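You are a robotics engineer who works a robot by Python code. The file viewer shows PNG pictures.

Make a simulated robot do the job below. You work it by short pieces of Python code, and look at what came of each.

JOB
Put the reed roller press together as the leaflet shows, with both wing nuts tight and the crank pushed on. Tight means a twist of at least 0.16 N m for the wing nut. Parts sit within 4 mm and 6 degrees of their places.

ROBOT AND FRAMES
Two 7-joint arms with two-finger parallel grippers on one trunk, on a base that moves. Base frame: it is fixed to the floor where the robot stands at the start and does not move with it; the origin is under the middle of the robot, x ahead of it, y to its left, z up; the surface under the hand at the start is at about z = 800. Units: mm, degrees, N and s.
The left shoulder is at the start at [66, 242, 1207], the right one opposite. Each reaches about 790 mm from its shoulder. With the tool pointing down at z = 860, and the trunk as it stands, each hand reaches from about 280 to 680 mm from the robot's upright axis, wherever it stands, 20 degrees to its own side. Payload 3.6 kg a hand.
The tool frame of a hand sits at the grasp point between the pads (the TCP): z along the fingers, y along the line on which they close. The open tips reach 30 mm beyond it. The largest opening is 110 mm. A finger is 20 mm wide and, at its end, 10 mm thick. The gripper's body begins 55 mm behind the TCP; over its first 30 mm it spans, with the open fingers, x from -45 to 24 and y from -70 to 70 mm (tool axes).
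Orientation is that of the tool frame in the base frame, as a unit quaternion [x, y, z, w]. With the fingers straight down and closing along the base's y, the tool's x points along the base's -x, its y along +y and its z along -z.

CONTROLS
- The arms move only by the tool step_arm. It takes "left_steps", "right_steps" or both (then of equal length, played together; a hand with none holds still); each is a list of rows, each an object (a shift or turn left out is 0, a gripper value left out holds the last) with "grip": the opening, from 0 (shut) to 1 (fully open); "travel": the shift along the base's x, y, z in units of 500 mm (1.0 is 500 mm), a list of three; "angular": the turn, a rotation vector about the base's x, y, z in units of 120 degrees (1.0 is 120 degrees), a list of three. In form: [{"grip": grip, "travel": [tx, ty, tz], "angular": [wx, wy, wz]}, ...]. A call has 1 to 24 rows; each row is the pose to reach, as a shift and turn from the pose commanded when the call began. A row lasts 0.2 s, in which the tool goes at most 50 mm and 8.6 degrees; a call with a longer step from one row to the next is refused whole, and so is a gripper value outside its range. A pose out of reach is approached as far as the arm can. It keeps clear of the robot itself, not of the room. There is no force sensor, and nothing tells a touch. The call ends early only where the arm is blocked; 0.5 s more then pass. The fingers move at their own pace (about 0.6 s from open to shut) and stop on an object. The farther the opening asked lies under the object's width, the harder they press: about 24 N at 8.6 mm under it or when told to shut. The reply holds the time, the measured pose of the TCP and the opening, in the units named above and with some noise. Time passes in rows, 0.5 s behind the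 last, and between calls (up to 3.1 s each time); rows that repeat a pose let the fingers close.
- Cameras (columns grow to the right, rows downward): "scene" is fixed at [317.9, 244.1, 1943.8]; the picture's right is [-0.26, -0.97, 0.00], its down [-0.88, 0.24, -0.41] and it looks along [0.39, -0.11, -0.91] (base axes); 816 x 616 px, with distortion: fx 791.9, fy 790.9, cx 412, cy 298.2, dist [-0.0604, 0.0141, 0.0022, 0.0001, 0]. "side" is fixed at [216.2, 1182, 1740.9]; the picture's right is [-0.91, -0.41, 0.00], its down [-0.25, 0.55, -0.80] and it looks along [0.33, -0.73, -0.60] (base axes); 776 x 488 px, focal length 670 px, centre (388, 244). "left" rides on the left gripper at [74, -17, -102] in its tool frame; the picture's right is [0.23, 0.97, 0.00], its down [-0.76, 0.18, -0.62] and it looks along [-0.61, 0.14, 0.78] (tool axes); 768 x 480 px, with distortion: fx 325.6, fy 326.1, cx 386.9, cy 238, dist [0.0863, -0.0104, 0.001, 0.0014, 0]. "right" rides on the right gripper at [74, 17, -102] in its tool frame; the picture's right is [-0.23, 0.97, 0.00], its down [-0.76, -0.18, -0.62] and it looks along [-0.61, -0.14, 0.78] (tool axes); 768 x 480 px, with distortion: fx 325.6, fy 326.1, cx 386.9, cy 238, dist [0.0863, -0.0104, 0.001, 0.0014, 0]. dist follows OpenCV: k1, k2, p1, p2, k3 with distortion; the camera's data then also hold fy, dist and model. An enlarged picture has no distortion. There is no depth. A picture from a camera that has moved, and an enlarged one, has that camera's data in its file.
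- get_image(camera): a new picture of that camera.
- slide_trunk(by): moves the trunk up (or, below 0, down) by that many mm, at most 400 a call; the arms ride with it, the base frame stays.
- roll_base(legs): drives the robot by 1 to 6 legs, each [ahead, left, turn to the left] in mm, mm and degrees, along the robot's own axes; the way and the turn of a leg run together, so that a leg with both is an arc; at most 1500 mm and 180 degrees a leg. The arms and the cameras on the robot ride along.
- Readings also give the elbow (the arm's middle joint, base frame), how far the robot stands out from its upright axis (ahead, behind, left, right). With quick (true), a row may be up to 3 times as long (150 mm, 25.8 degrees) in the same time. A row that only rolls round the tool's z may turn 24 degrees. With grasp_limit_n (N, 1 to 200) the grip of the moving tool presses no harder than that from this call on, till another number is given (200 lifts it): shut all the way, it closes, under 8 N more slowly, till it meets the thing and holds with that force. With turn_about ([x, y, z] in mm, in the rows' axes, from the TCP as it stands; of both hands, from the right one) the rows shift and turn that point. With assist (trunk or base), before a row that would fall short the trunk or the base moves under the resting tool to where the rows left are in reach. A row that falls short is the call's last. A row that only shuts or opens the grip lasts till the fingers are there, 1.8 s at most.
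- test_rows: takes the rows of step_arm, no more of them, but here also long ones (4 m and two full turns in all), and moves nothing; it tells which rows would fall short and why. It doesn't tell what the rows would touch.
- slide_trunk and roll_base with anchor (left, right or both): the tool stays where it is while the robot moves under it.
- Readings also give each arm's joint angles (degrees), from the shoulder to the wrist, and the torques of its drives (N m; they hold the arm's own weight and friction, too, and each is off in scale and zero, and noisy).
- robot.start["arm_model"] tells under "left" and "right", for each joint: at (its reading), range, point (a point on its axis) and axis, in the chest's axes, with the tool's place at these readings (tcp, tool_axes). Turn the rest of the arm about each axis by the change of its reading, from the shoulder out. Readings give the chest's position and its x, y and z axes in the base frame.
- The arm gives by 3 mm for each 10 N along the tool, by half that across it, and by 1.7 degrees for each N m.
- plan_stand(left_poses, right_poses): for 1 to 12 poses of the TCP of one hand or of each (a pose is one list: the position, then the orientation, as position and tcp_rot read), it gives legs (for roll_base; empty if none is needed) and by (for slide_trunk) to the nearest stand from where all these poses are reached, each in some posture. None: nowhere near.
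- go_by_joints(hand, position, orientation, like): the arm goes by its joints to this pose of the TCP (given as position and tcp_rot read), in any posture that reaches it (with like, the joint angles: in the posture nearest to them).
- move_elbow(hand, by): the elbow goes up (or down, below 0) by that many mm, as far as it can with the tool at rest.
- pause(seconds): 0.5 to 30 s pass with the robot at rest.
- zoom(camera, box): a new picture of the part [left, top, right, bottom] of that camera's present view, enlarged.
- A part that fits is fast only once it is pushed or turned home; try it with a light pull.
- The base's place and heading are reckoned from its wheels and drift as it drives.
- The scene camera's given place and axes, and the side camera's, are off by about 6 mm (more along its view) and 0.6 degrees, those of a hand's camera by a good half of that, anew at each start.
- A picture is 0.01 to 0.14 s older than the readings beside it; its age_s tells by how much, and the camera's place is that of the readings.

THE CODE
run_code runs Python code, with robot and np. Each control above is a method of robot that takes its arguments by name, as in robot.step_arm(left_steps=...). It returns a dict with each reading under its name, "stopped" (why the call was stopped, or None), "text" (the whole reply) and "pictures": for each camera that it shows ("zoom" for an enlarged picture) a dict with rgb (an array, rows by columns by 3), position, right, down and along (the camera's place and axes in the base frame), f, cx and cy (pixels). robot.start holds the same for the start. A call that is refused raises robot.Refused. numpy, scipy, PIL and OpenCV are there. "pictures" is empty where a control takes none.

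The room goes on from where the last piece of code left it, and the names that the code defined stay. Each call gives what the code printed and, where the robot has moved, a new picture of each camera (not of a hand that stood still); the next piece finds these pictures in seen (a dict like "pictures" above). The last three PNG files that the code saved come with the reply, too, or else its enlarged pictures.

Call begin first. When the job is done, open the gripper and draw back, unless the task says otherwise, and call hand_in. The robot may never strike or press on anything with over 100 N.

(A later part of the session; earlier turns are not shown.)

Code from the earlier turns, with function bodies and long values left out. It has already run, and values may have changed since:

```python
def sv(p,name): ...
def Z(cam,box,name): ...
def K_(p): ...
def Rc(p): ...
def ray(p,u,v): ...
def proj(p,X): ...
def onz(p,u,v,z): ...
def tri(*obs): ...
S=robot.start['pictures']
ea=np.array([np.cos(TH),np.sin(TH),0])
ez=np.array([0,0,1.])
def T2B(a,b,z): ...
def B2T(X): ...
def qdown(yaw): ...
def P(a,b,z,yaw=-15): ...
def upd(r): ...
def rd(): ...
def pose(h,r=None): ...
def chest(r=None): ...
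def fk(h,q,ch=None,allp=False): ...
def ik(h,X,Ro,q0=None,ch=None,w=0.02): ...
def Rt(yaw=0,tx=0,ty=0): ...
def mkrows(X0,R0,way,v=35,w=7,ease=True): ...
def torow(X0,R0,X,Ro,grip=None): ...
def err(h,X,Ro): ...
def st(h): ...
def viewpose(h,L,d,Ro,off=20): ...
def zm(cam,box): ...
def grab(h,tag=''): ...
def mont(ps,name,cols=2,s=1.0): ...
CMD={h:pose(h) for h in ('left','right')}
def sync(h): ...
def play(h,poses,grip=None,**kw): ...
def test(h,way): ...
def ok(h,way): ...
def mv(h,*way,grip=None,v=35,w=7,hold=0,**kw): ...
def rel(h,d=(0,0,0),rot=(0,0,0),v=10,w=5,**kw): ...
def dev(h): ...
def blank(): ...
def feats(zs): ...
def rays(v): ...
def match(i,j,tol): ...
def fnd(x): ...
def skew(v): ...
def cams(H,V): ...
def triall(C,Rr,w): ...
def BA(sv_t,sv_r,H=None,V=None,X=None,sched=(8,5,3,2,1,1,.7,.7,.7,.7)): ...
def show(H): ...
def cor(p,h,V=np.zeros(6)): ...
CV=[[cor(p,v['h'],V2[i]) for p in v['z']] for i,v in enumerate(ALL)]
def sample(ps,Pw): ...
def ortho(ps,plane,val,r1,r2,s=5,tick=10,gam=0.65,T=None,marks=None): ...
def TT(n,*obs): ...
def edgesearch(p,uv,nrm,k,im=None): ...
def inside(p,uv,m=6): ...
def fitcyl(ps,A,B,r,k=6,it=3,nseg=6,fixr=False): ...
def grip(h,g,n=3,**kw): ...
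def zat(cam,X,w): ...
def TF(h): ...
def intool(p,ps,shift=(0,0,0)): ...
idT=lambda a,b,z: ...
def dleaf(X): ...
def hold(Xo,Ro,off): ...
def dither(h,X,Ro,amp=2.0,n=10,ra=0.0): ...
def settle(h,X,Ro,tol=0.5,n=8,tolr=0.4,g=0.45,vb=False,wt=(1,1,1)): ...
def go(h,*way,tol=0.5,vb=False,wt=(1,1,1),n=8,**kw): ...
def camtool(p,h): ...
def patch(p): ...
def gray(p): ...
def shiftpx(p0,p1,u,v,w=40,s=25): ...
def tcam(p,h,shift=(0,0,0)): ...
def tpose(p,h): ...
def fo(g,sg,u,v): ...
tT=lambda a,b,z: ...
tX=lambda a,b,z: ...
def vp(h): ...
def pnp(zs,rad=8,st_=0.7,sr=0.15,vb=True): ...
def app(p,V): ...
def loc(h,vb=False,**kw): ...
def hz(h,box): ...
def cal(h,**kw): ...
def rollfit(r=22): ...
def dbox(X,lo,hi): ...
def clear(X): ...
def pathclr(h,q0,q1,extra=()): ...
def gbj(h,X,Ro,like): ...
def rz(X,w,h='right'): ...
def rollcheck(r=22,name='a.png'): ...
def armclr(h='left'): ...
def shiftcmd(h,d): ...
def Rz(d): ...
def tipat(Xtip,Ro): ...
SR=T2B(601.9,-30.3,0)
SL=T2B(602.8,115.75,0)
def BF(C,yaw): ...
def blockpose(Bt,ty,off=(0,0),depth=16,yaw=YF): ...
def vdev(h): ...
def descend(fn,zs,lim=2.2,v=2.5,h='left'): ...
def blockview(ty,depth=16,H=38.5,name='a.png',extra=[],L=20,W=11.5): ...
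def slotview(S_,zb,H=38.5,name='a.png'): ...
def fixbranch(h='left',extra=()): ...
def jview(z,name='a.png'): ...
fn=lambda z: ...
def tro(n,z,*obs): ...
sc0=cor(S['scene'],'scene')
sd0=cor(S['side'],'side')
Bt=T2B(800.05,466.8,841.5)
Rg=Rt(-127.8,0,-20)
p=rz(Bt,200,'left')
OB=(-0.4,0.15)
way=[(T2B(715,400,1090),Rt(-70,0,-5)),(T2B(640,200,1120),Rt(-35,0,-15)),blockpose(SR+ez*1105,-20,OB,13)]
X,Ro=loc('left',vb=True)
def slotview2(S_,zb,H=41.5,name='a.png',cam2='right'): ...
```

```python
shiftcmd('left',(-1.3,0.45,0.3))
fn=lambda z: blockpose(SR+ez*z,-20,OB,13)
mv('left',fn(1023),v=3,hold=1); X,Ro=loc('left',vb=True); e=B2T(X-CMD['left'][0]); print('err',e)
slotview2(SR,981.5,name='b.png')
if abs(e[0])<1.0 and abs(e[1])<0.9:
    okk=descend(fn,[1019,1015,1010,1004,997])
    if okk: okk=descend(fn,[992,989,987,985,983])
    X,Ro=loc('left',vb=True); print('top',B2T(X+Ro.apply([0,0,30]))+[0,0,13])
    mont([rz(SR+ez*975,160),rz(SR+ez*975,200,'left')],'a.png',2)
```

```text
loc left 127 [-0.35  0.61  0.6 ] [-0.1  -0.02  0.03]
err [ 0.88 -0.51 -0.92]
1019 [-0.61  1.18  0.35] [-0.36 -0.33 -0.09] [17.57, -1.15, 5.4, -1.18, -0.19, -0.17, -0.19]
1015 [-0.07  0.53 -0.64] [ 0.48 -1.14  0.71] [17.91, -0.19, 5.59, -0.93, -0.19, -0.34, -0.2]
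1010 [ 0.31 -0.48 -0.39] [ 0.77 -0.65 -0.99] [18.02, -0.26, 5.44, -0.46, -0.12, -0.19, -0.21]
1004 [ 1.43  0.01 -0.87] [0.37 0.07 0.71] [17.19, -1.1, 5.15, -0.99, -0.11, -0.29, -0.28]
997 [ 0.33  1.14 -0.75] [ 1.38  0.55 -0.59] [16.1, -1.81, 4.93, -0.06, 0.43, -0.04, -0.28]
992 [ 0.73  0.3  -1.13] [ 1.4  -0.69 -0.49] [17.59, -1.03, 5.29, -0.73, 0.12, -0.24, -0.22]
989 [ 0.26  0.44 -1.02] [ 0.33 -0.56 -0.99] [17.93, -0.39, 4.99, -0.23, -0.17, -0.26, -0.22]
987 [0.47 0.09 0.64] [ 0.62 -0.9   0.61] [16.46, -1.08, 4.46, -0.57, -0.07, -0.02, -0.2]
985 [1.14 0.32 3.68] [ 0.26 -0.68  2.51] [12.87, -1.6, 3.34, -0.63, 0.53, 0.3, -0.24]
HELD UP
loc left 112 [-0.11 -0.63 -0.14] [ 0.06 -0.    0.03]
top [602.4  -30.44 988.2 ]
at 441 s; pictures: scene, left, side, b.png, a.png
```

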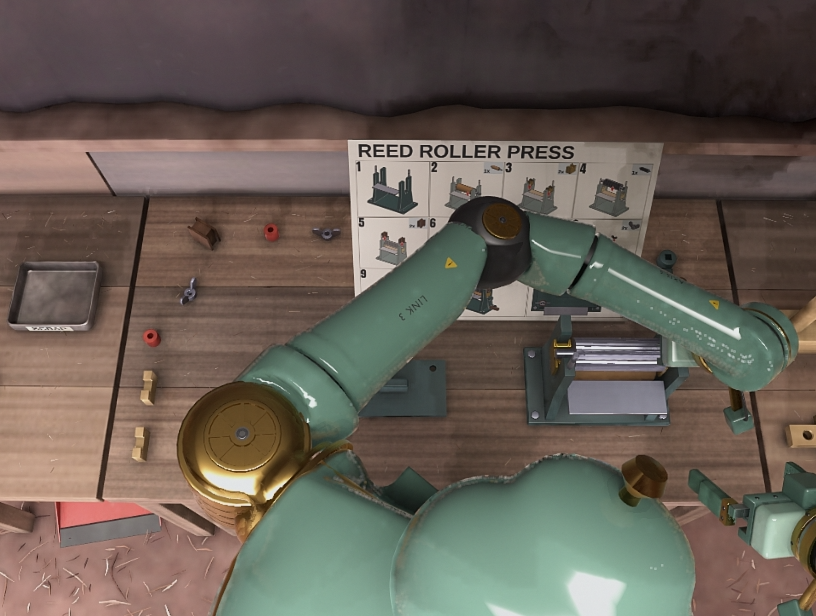

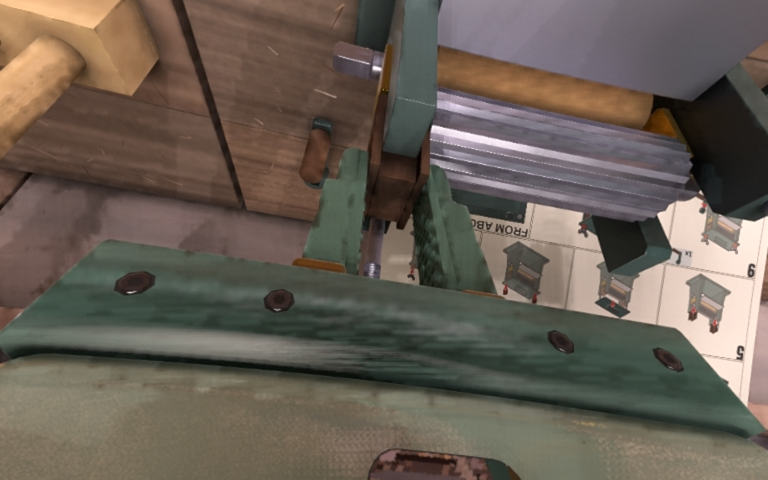

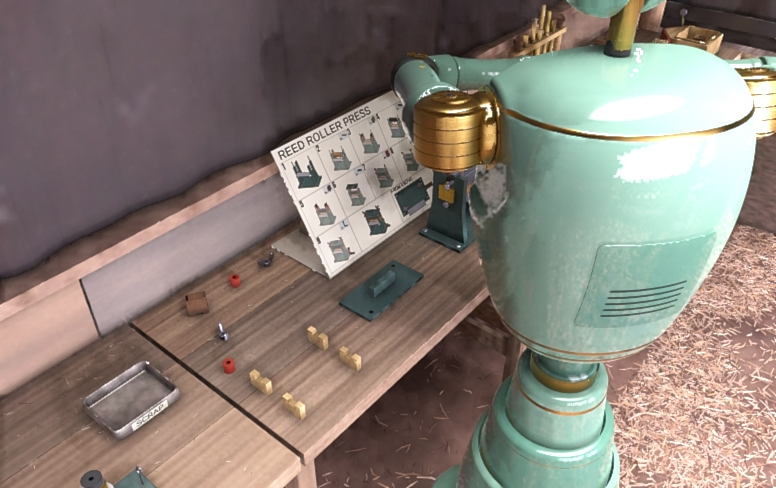

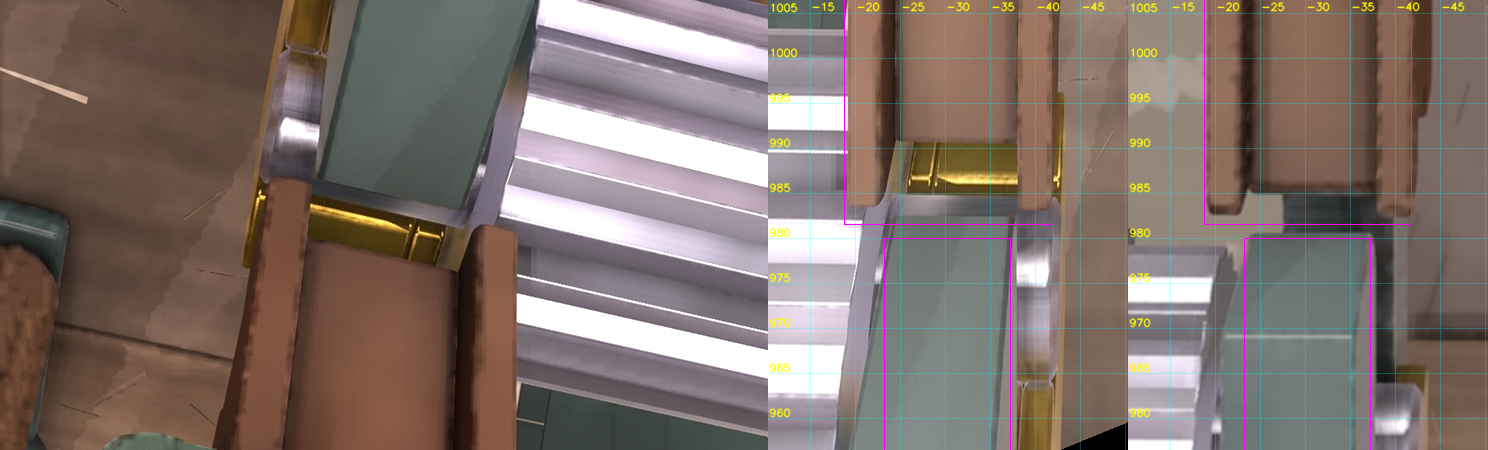

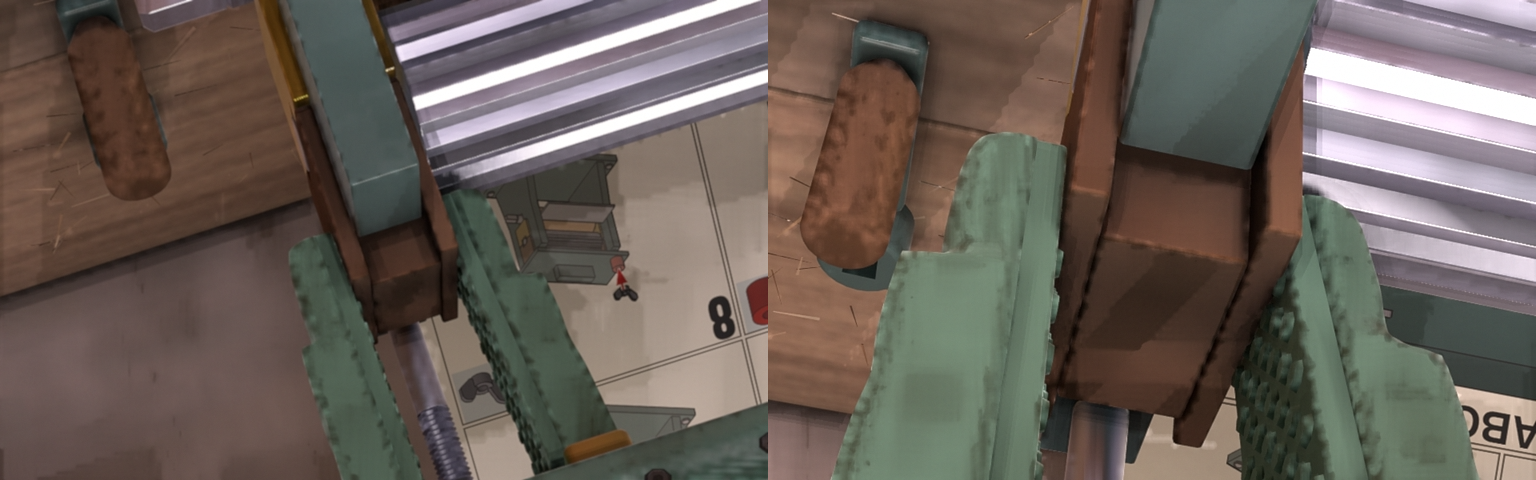

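```python
mv('left',fn(988),v=3); grip('left',32,3); mv('left',fn(1095),v=15)
def azline(*obs):
    A=[];b_=[]
    for p,u,v in obs:
        o,w=ray(p,u,v); o=B2T(o);w=B2T(w); n=np.array([w[2],-w[0]]); n/=np.linalg.norm(n); A.append(n); b_.append(n@o[[0,2]])
    return np.linalg.lstsq(np.array(A),np.array(b_),rcond=None)[0]
print('wall foot',azline((sc0,200,197),(sd0,200,286)),'ledge low',azline((sc0,200,153),(sd0,150,241)),'ledge front top',azline((sc0,200,139),(sd0,150,228)))
Bt=T2B(851.6,648.6,841.5); Rg=Rt(-123,0,12)
grip('left',42,1)
mv('left',(T2B(640,200,1120),Rt(-35,0,-10)),(T2B(715,400,1090),Rt(-70,0,0)),(T2B(770,600,980),Rt(-110,0,8)),v=30); st('left')
print(test('left',[tipat(Bt+ez*25,Rg),tipat(Bt-ez*13,Rg)]))
mont([zat('side',T2B(900,650,900),250),zm('left',[384,0,768,240])],'a.png',2)
```

```text
wall foot [956.98 761.97] ledge low [894.68 986.07] ledge front top [ 906.16 1004.22]
left abz [770.78 598.8  979.1 ] w 42.0 q [72.4, 104.7, -95.4, 106.1, 101.9, -78.1, -43.7] tq [3.21, 5.45, 4.93, -1.37, -0.08, 0.02, -0.24] elb [ 552.  719. 1299.]
every row is in reach
at 454 s; pictures: scene, left, side, a.png
```

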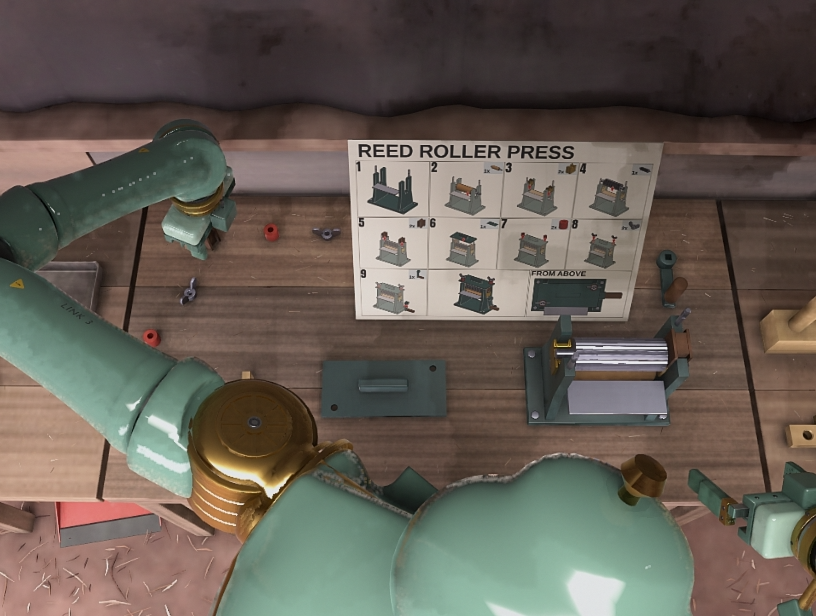

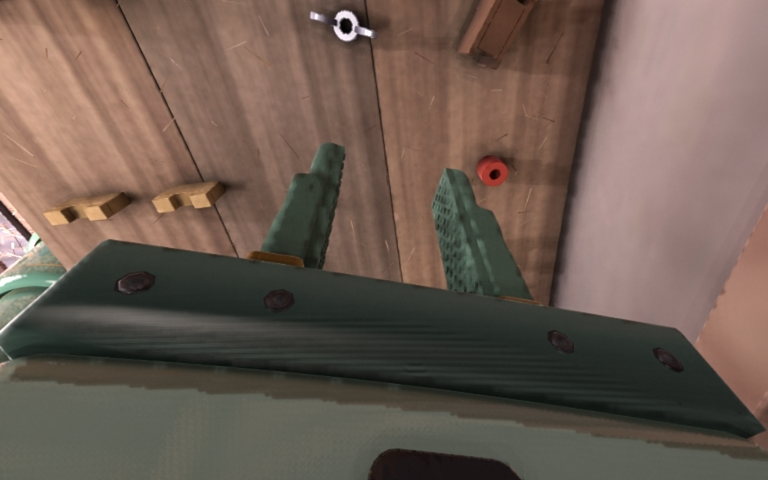

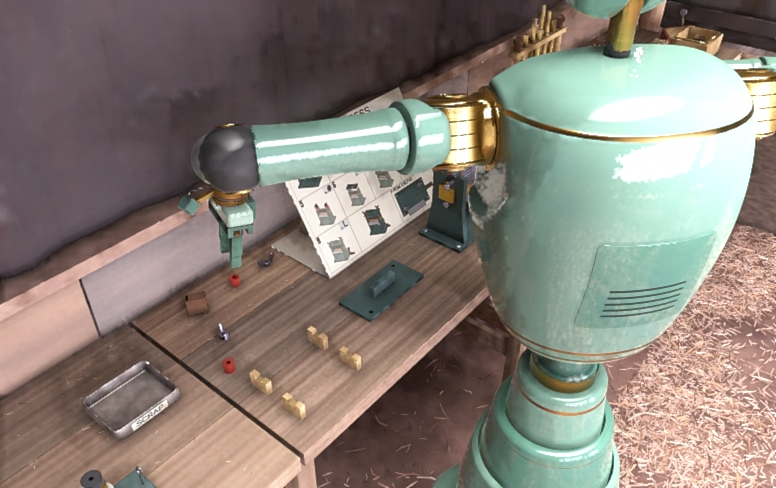

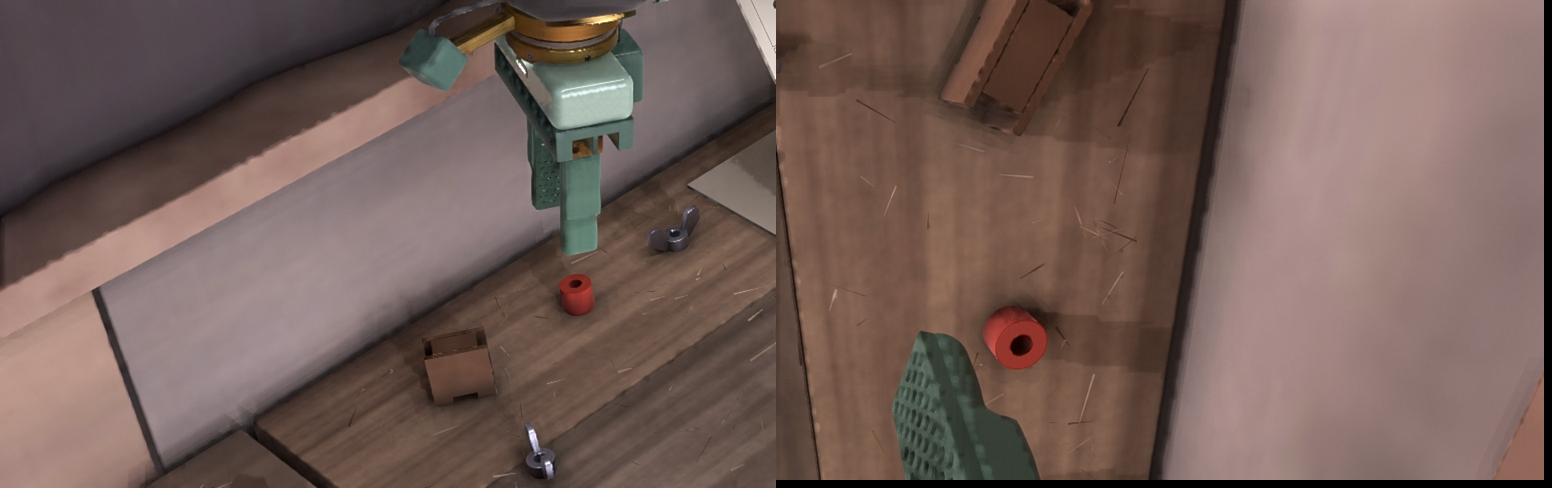

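```python
lf=cor(seen['left'],'left'); sz=zat('side',T2B(900,650,900),250)
print('ledge low',azline((sc0,280,153),(lf,735,262),(sz,200,237)),azline((sc0,280,153),(lf,735,262)),azline((sc0,280,153),(sz,200,237)))
print('ledge top',azline((sc0,280,139),(sz,200,190)))
print('bench back',B2T(onz(lf,583,120,800)))
mv('left',tipat(Bt+ez*25-ea*25,Rg),v=20); cal('left'); blank()
p=rz(Bt,200,'left')
mont([zat('side',Bt+ez*100,250),ortho(p,'z',0,(-28,28),(-22,22),10,5,gam=.7,T=BF(Bt,-33),marks=[(-20,20,-11.5,11.5)])],'a.png',2)
```

```text
ledge low [895.66 983.79] [892.47 988.09] [896.91 981.6 ]
ledge top [ 903.64 1006.52]
bench back [937.2  571.21 800.  ]
cal 36 [-0.15 -0.17  0.33] [ 0.13  0.16 -0.06]
at 456 s; pictures: scene, left, side, a.png
```

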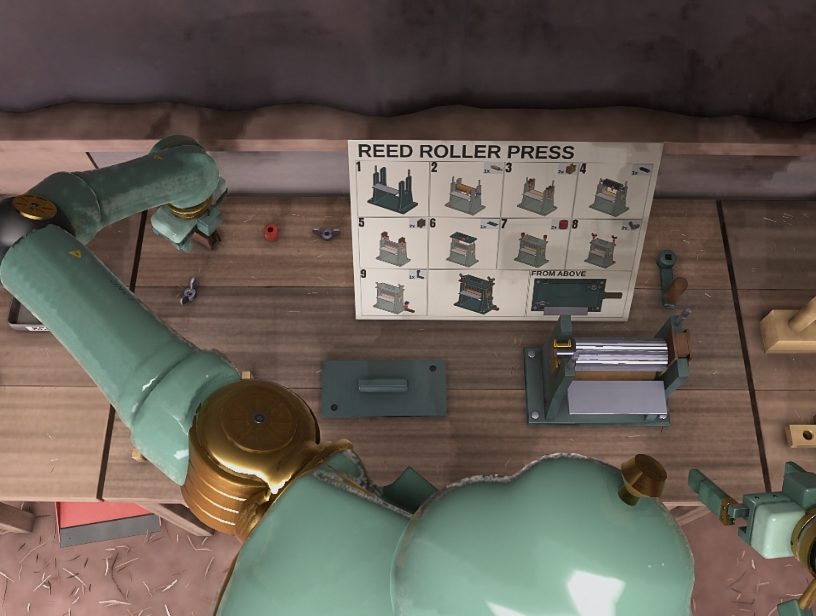

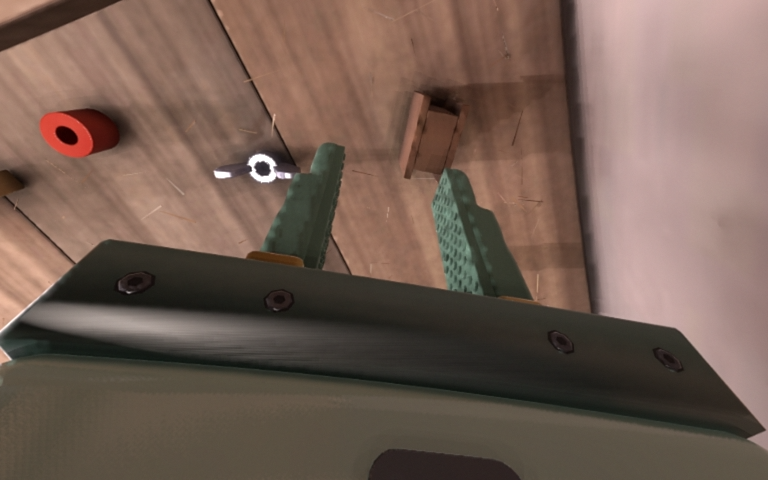

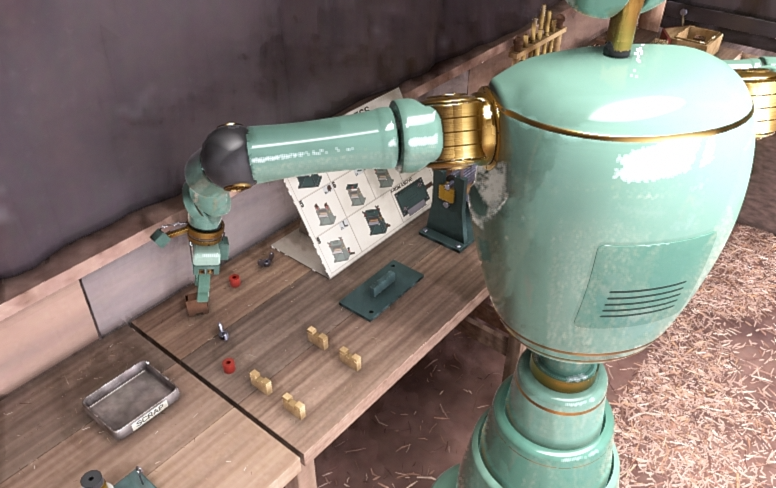

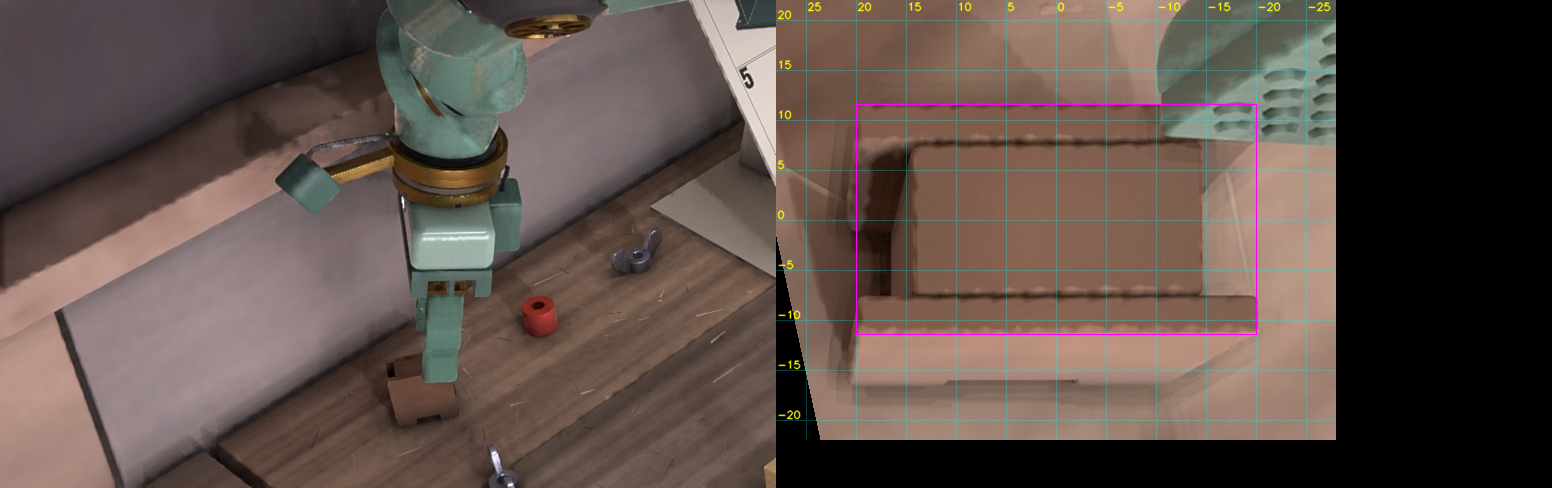

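```python
Rg=Rt(-123,0,20); xh=Rt(-123).apply([1,0,0])
mv('left',tipat(Bt+ez*22-xh*28,Rg),v=10,w=4)
mv('left',tipat(Bt-ez*2-xh*14,Rg),v=6); mv('left',tipat(Bt-ez*13,Rg),v=5); print(vdev('left'),dev('left'))
grip('left',0,4); st('left')
if 18<rd()['left_gripper_width']<26: rel('left',(-2,0,6),v=3); rel('left',(-35,-10,10),v=8); rel('left',(-40,-20,60),v=15)
blockview(20,13,41.5)
```

```text
[ 0.18  0.37 -1.34] (array([-0.5 , -0.16,  0.11]), array([ 0.17, -0.29, -0.  ]))
left abz [845.9  639.53 856.8 ] w 22.2 q [61.8, 83.5, -105.7, 77.0, 83.8, -52.4, -58.4] tq [6.83, 9.09, 3.64, -2.61, -0.08, -0.15, -0.21] elb [ 622.  659. 1244.]
at 466 s; pictures: scene, left, side, a.png
```

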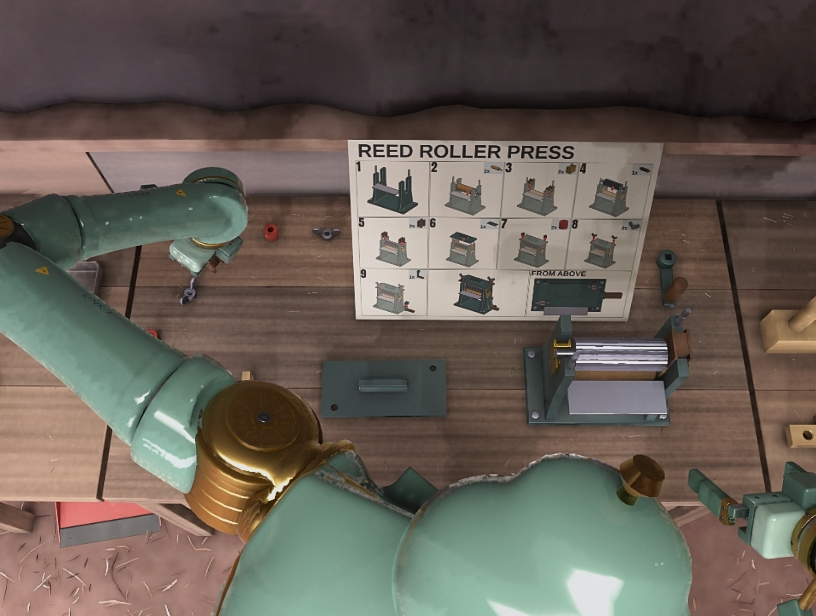

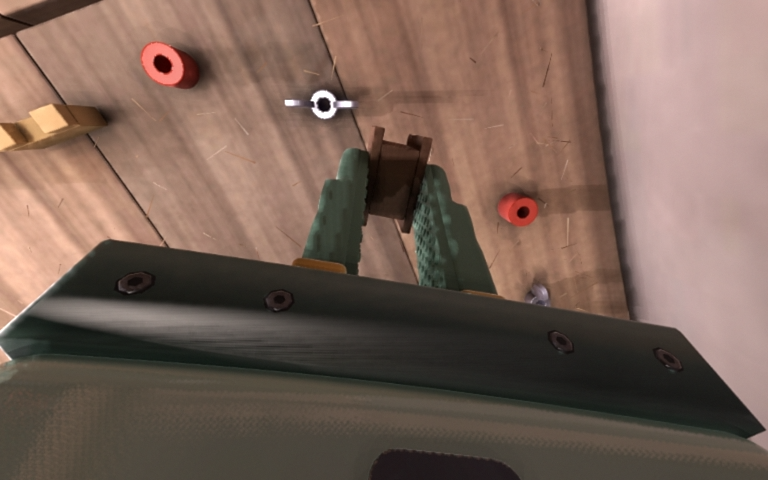

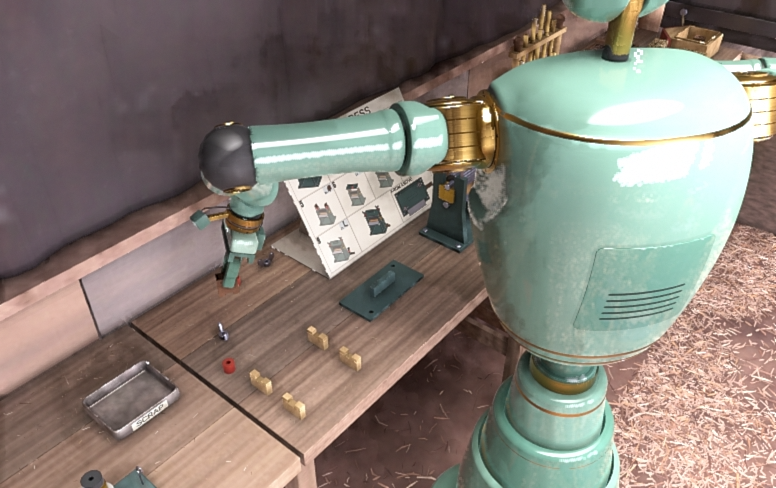

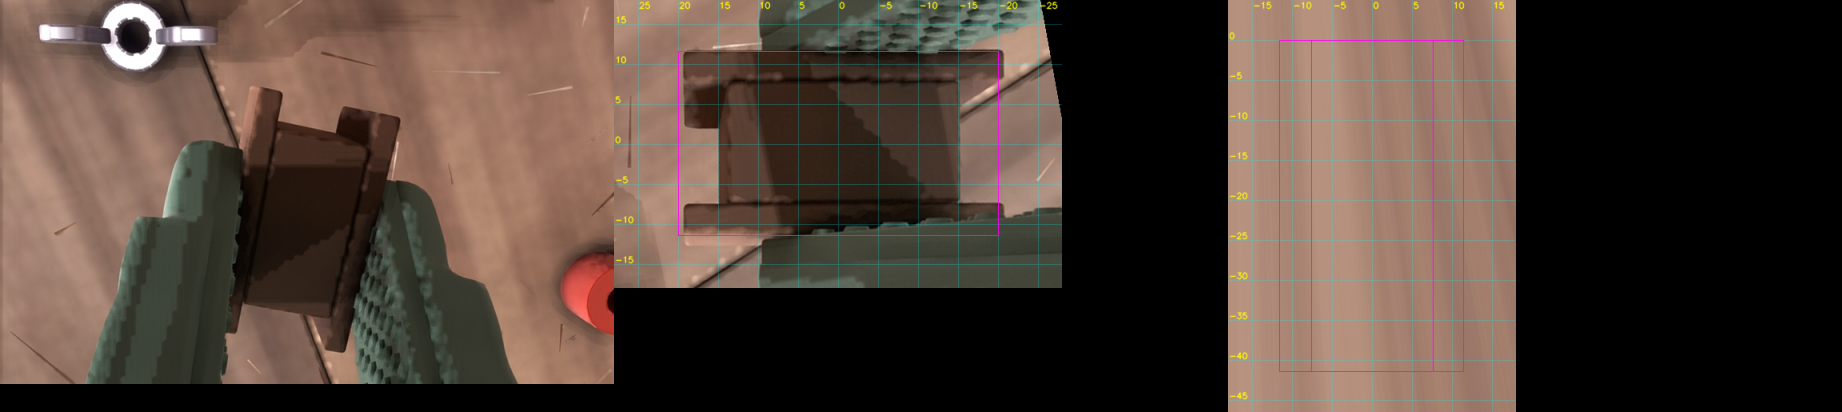

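```python
OB=(-0.65,0.15)
mv('left',(T2B(740,560,1030),Rt(-100,0,10)),v=25); st('left'); fixbranch()
fn=lambda z: blockpose(SL+ez*z,20,OB,13)
mv('left',(T2B(715,400,1090),Rt(-70,0,8)),(T2B(640,220,1120),Rt(-30,0,15)),fn(1100),v=28); st('left')
mv('left',fn(1036),v=10); cal('left')
mv('left',fn(1029),v=4,hold=1); cal('left')
mv('left',fn(1024),v=3,hold=1); X,Ro=loc('left',vb=True); print('err',B2T(X-CMD['left'][0]),B2T(np.degrees((Ro*CMD['left'][1].inv()).as_rotvec())))
l=rz(SL+ez*982-ea*15,160,'left'); s_=zat('scene',SL+ez*985,136)
mont([np.hstack([l['rgb'][:450],ortho(l,'z',981,(96,136),(560,610),9,5,gam=.7,marks=[(108.75,122.75,561.2,587.6)]),ortho(s_,'a',582.8,(96,136),(960,1010),9,5,gam=.7,marks=[(104.25,127.25,982.5,1024),(108.75,122.75,950,980)])])],'a.png',1)
```

```text
left abz [ 741.81  560.49 1030.1 ] w 22.2 q [66.4, 107.5, -80.7, 119.1, 108.3, -92.4, -18.5] tq [3.62, 6.05, 5.23, -1.26, 0.02, -0.12, -0.29] elb [ 543.  724. 1314.]
[66.4, 107.5, -80.7, 119.1, 108.3, -92.4, -18.5] [  95.  107. -103.  118.  109. -104.  -15.] 0.0 (107, array([ 3., 10.]))
None (array([1.74, 0.37, 0.1 ]), array([-0.13,  0.26,  0.36]))
left abz [ 614.63  115.2  1113.8 ] w 22.2 q [98.4, 36.1, -93.9, 96.9, 144.7, -102.5, 130.6] tq [16.78, -0.01, 6.28, -1.3, 0.5, 0.16, -0.23] elb [ 700.  405. 1298.]
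cal 93 [-0.62  0.71 -0.45] [ 0.01 -0.17  0.1 ]
cal 74 [ 0.04 -0.36 -0.06] [ 0.03 -0.21  0.06]
loc left 68 [-0.52  0.04  0.24] [-0.03 -0.06 -0.02]
err [-0.3  -0.08  0.09] [0.03 0.41 0.06]
at 481 s; pictures: scene, left, side, a.png
```

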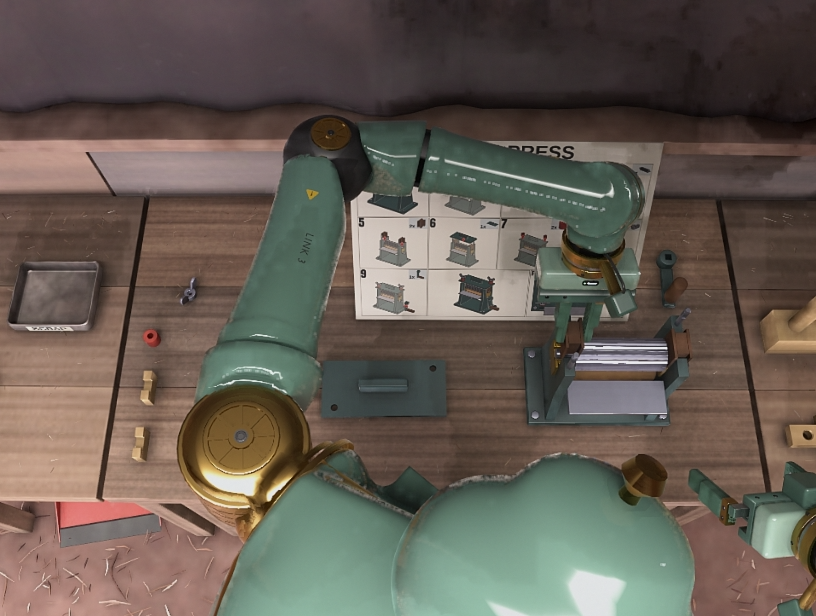

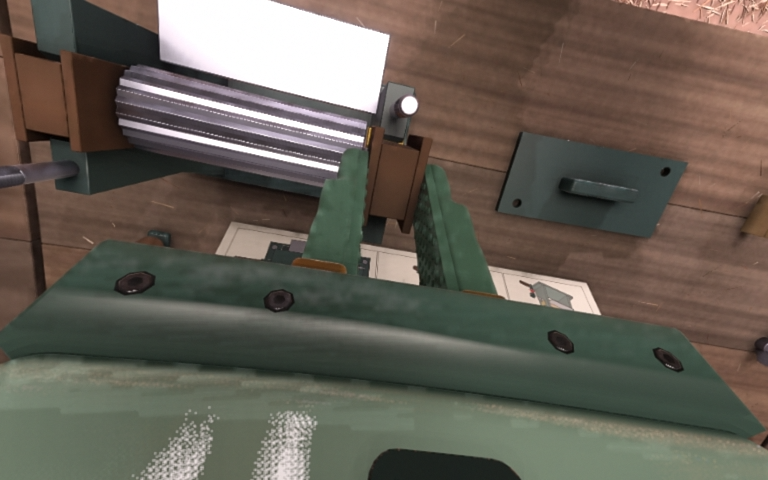

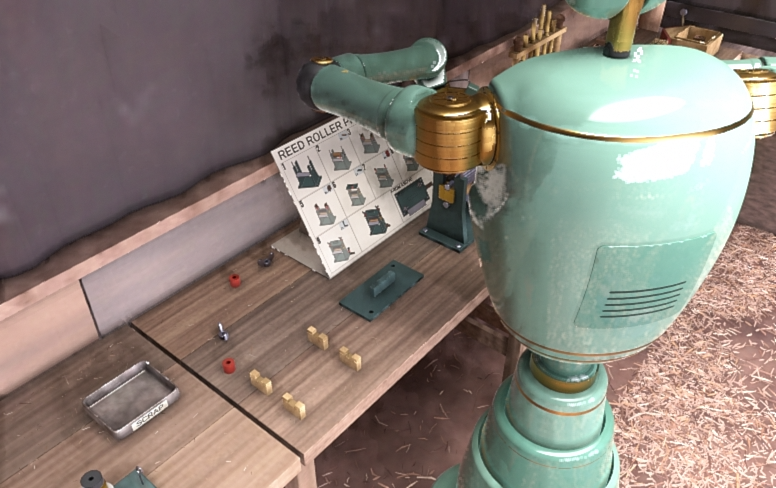

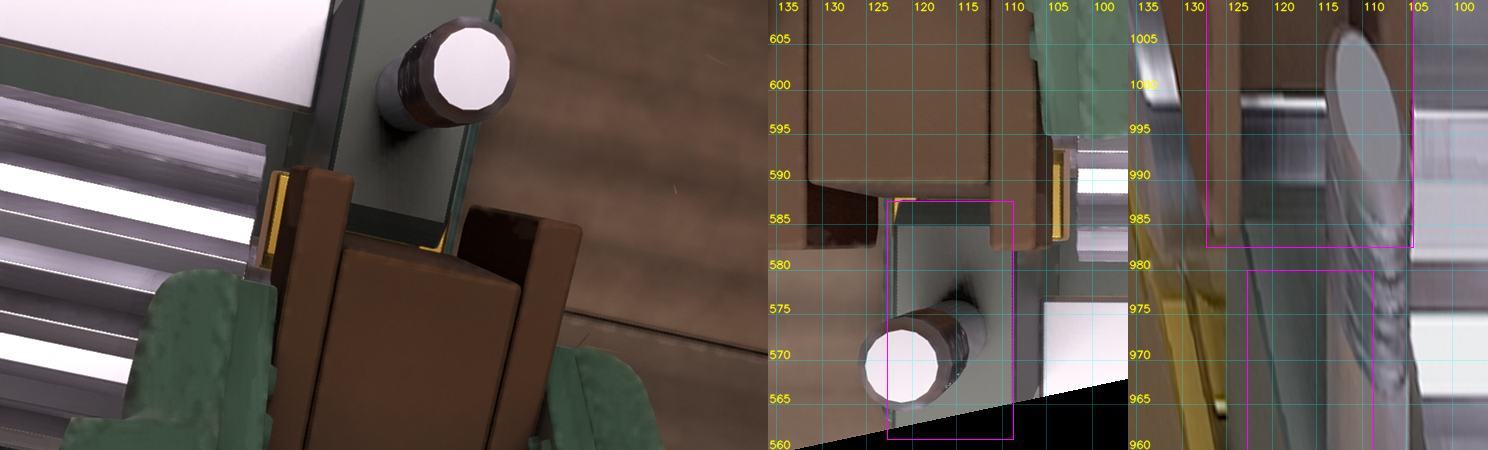

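```python
shiftcmd('left',(-0.3,0.25,0))
okk=descend(fn,[1020,1016,1011,1004,997])
if okk: okk=descend(fn,[992,989,987,985,983])
X,Ro=loc('left',vb=True); print('top',B2T(X+Ro.apply([0,0,30]))+[0,0,13])
mont([zat('side',SL+ez*950,130),zat('scene',SL+ez*975,136)],'a.png',2)
```

```text
1020 [0.1  0.03 0.45] [1.36 0.16 0.41] [15.96, 0.54, 6.03, -0.51, 0.45, 0.23, -0.26]
1016 [ 0.56 -0.09  0.84] [ 2.08 -0.58 -0.19] [16.31, 0.63, 5.99, -0.04, 0.44, 0.25, -0.2]
1011 [ 0.18  0.8  -2.01] [1.2  0.74 0.31] [16.59, -0.14, 6.22, -0.69, 0.34, 0.18, -0.25]
1004 [ 0.47 -0.29  0.91] [ 1.55 -0.93  2.01] [16.69, 1.01, 5.83, -0.6, 0.21, 0.12, -0.25]
997 [-0.32  0.8   0.85] [ 0.64 -0.24  0.41] [16.55, 0.02, 5.85, -1.01, 0.16, 0.21, -0.27]
992 [-0.23  0.95 -0.05] [ 0.55 -0.68  1.01] [16.35, 0.72, 5.77, -0.34, 0.3, 0.11, -0.23]
989 [-0.35 -0.84  0.61] [ 1.8  -1.49  0.41] [16.72, 0.49, 5.68, -0.67, 0.22, 0.12, -0.19]
987 [-0.07  0.38  2.23] [ 1.52 -0.84  1.51] [15.31, 1.13, 5.55, -0.78, 0.18, 0.0, -0.27]
OFF [ 1.43 -0.86  3.41] [0.06 0.36 0.04]
985 [-0.17  0.29  4.16] [ 1.43 -0.86  3.41] [14.35, -0.39, 4.21, -0.58, 0.16, 0.14, -0.18]
HELD UP
loc left 55 [-0.71 -0.11  0.64] [-0.05  0.05  0.07]
top [602.15 115.41 988.57]
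at 490 s; pictures: scene, left, side, a.png
```

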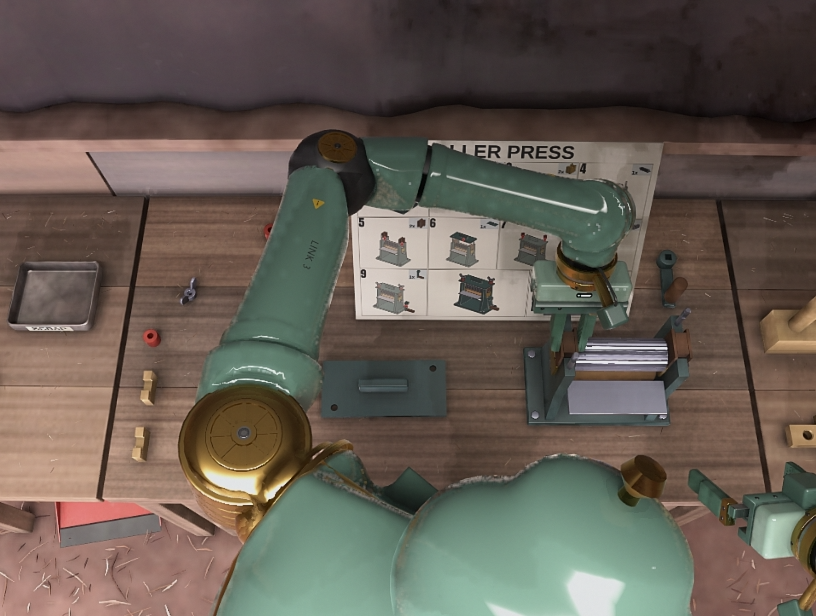

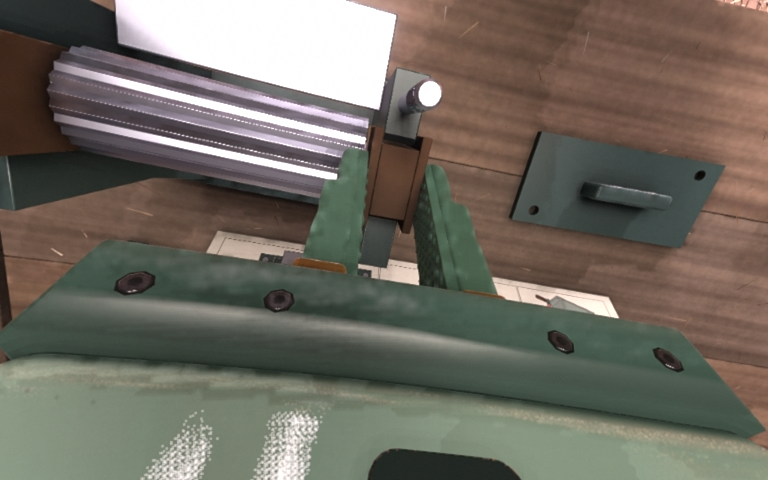

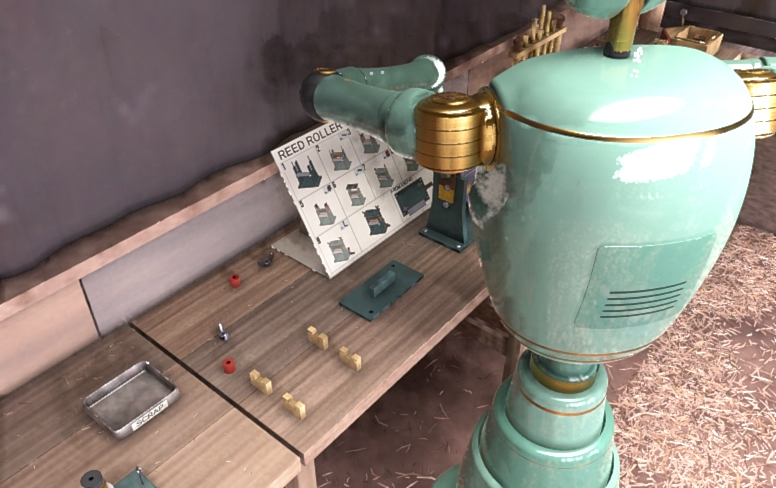

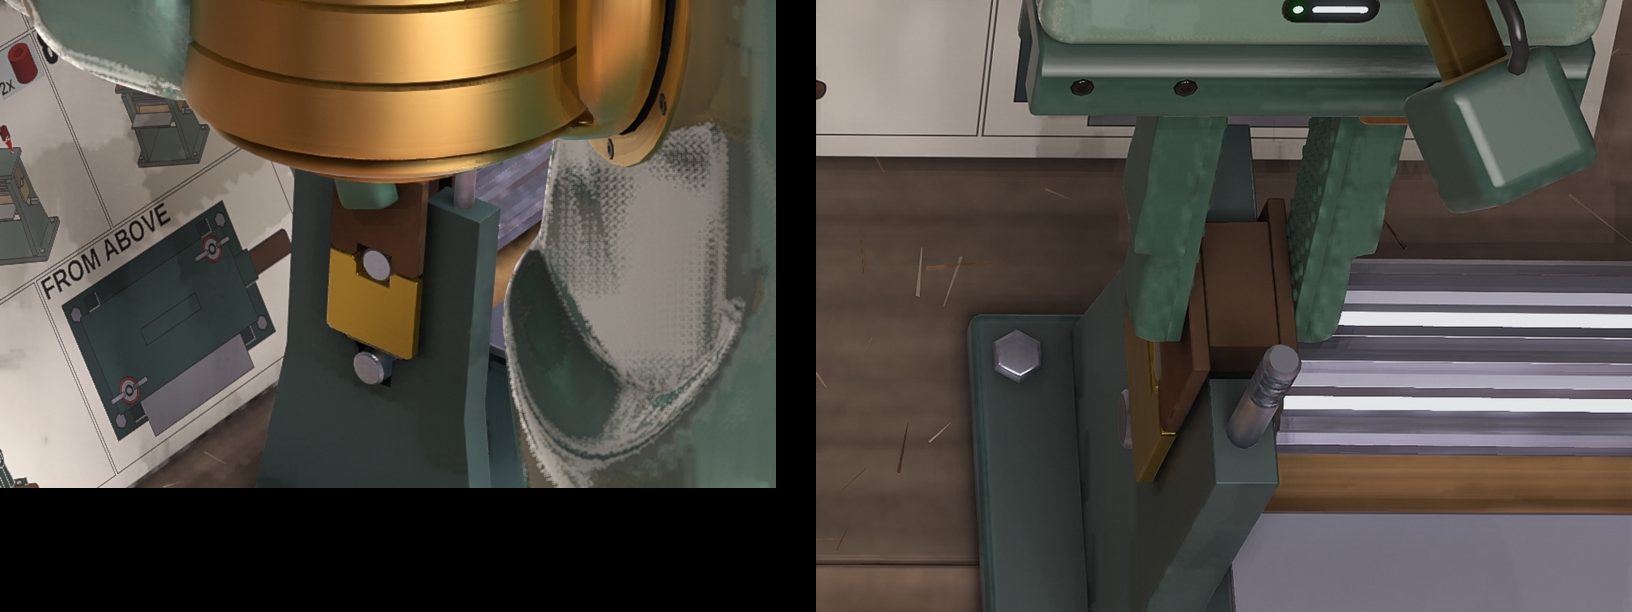

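```python
mv('left',fn(988),v=3); grip('left',32,3); mv('left',fn(1085),v=15); grip('left',70,1)
STV=[]
for tg,Ro in (((625,100,1100),Rt(-10,0,10)),((650,0,1100),Rt(-20,0,5)),((625,-25,1100),Rt(-90,0,8)),((590,100,1100),Rt(-90,0,5))):
    mv('left',(T2B(*tg),Ro),v=20); cal('left'); ST=T2B(572.8,115.75,1024) if tg[1]>50 else T2B(631.9,-30.3,1024); STV.append(rz(ST,128,'left'))
ims=[ortho(STV[i],'z',1024.2,(b-8,b+8),(a-8,a+8),22,2,gam=.9,marks=[(b,a,3.0),(b,a,4.0)]) for i,a,b in ((0,572.8,115.75),(3,572.8,115.75),(1,631.9,-30.3),(2,631.9,-30.3))]
mont(ims,'a.png',4)
mont([ortho(CV[21],'z',806,(260,455),(545,650),4,10,gam=.8),ortho(CV[32],'z',806,(260,455),(545,650),4,10,gam=.8)],'b.png',2)
```

```text
cal 269 [ 1.3  -0.06  0.06] [ 0.09  0.45 -0.15]
cal 275 [-0.57 -0.36 -0.08] [ 0.14 -0.06  0.21]
cal 206 [-0.84 -0.23 -0.2 ] [-0.02  0.47 -0.23]
cal 243 [ 0.02 -0.55  0.66] [ 0.14 -0.43  0.28]
at 502 s; pictures: scene, left, side, a.png, b.png
```

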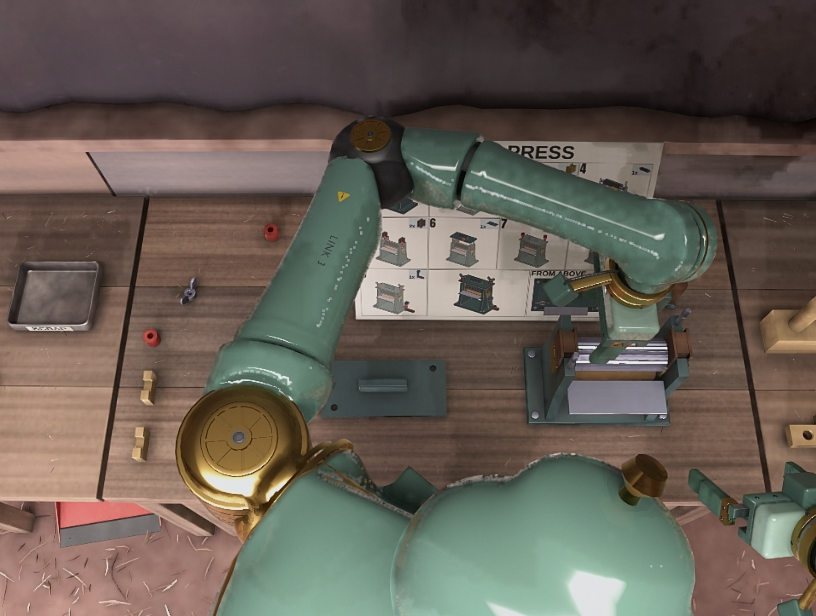

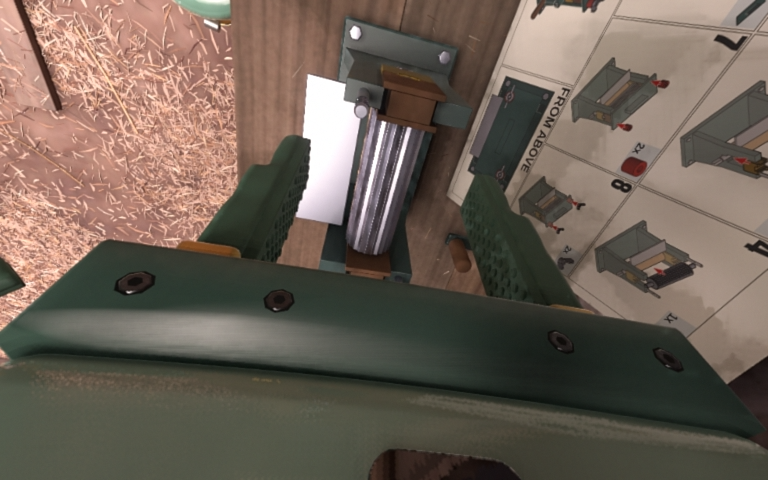

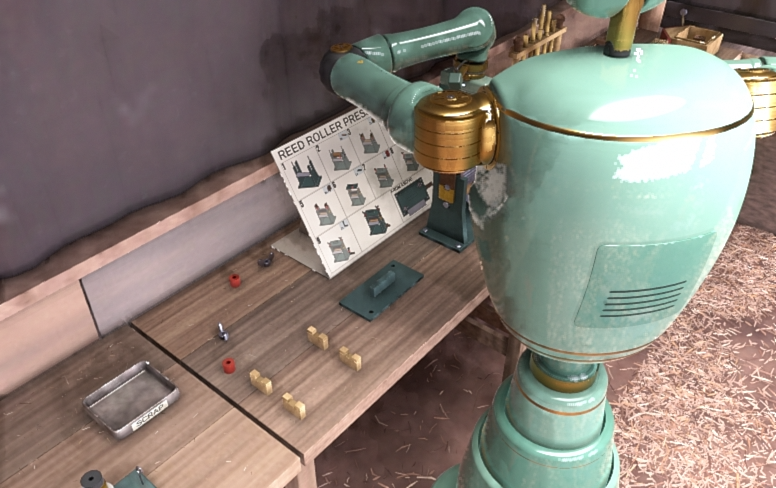

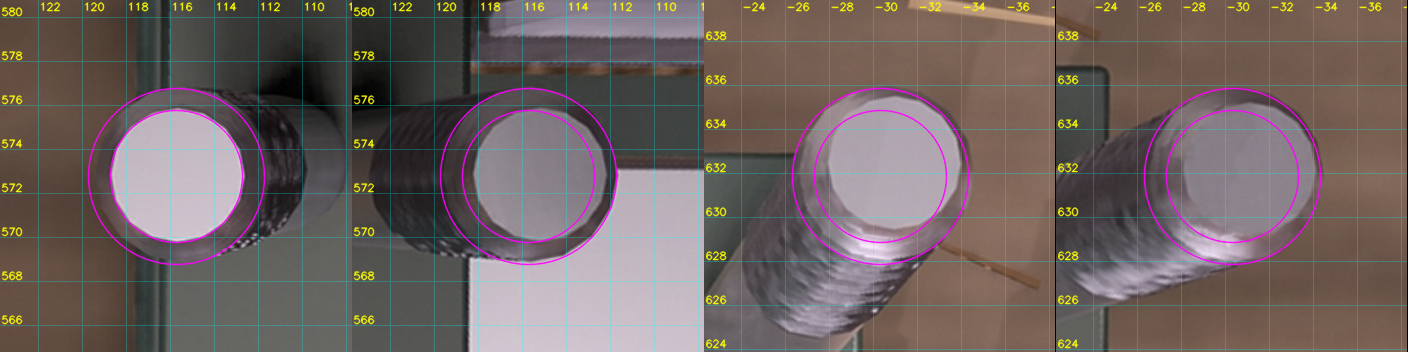

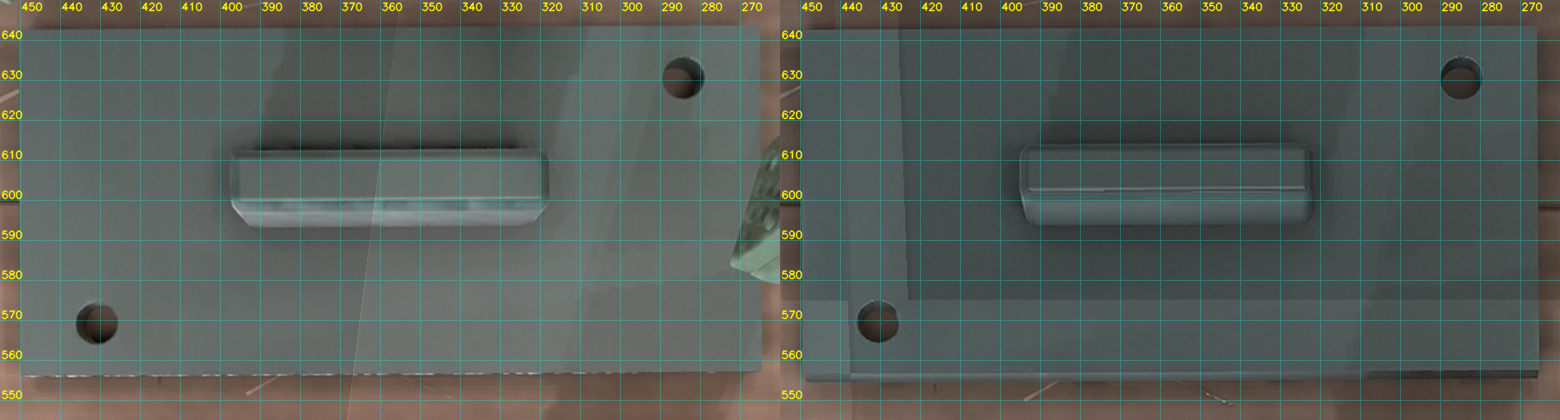

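```python
STL=tro('studL',1024.2,(STV[0],572.85,115.7),(STV[3],572.9,115.2)); STR=tro('studR',1024.2,(STV[1],632.5,-31.0),(STV[2],632.2,-31.1))
print([B2T(p['position']).round() for p in STV],B2T(CV[21][0]['position']))
ims=[]
for i in (21,19,18,32): ims.append(ortho(CV[i],'z',807,(276,294),(621,639),14,2,gam=.7,marks=[(284.6,630.5,5.25)]))
for i in (21,32,33): ims.append(ortho(CV[i],'z',807,(421,439),(560,578),14,2,gam=.7,marks=[(430.3,569.2,5.25)]))
mont(ims,'a.png',7)
mont([ortho(CV[i],'z',827,(315,400),(588,612),9,5,gam=.7) for i in (21,19,18,32)],'b.png',2)
```

```text
studL [ 572.88  115.52 1025.58] [0.0, 0.0]
studR [ 632.05  -30.65 1025.78] [0.1, 0.1]
[array([ 576.,   92., 1211.]), array([ 588.,    3., 1205.]), array([ 608.,   28., 1208.]), array([ 572.,  158., 1206.])] [ 550.02  357.03 1041.87]
at 502 s; pictures: a.png, b.png
```

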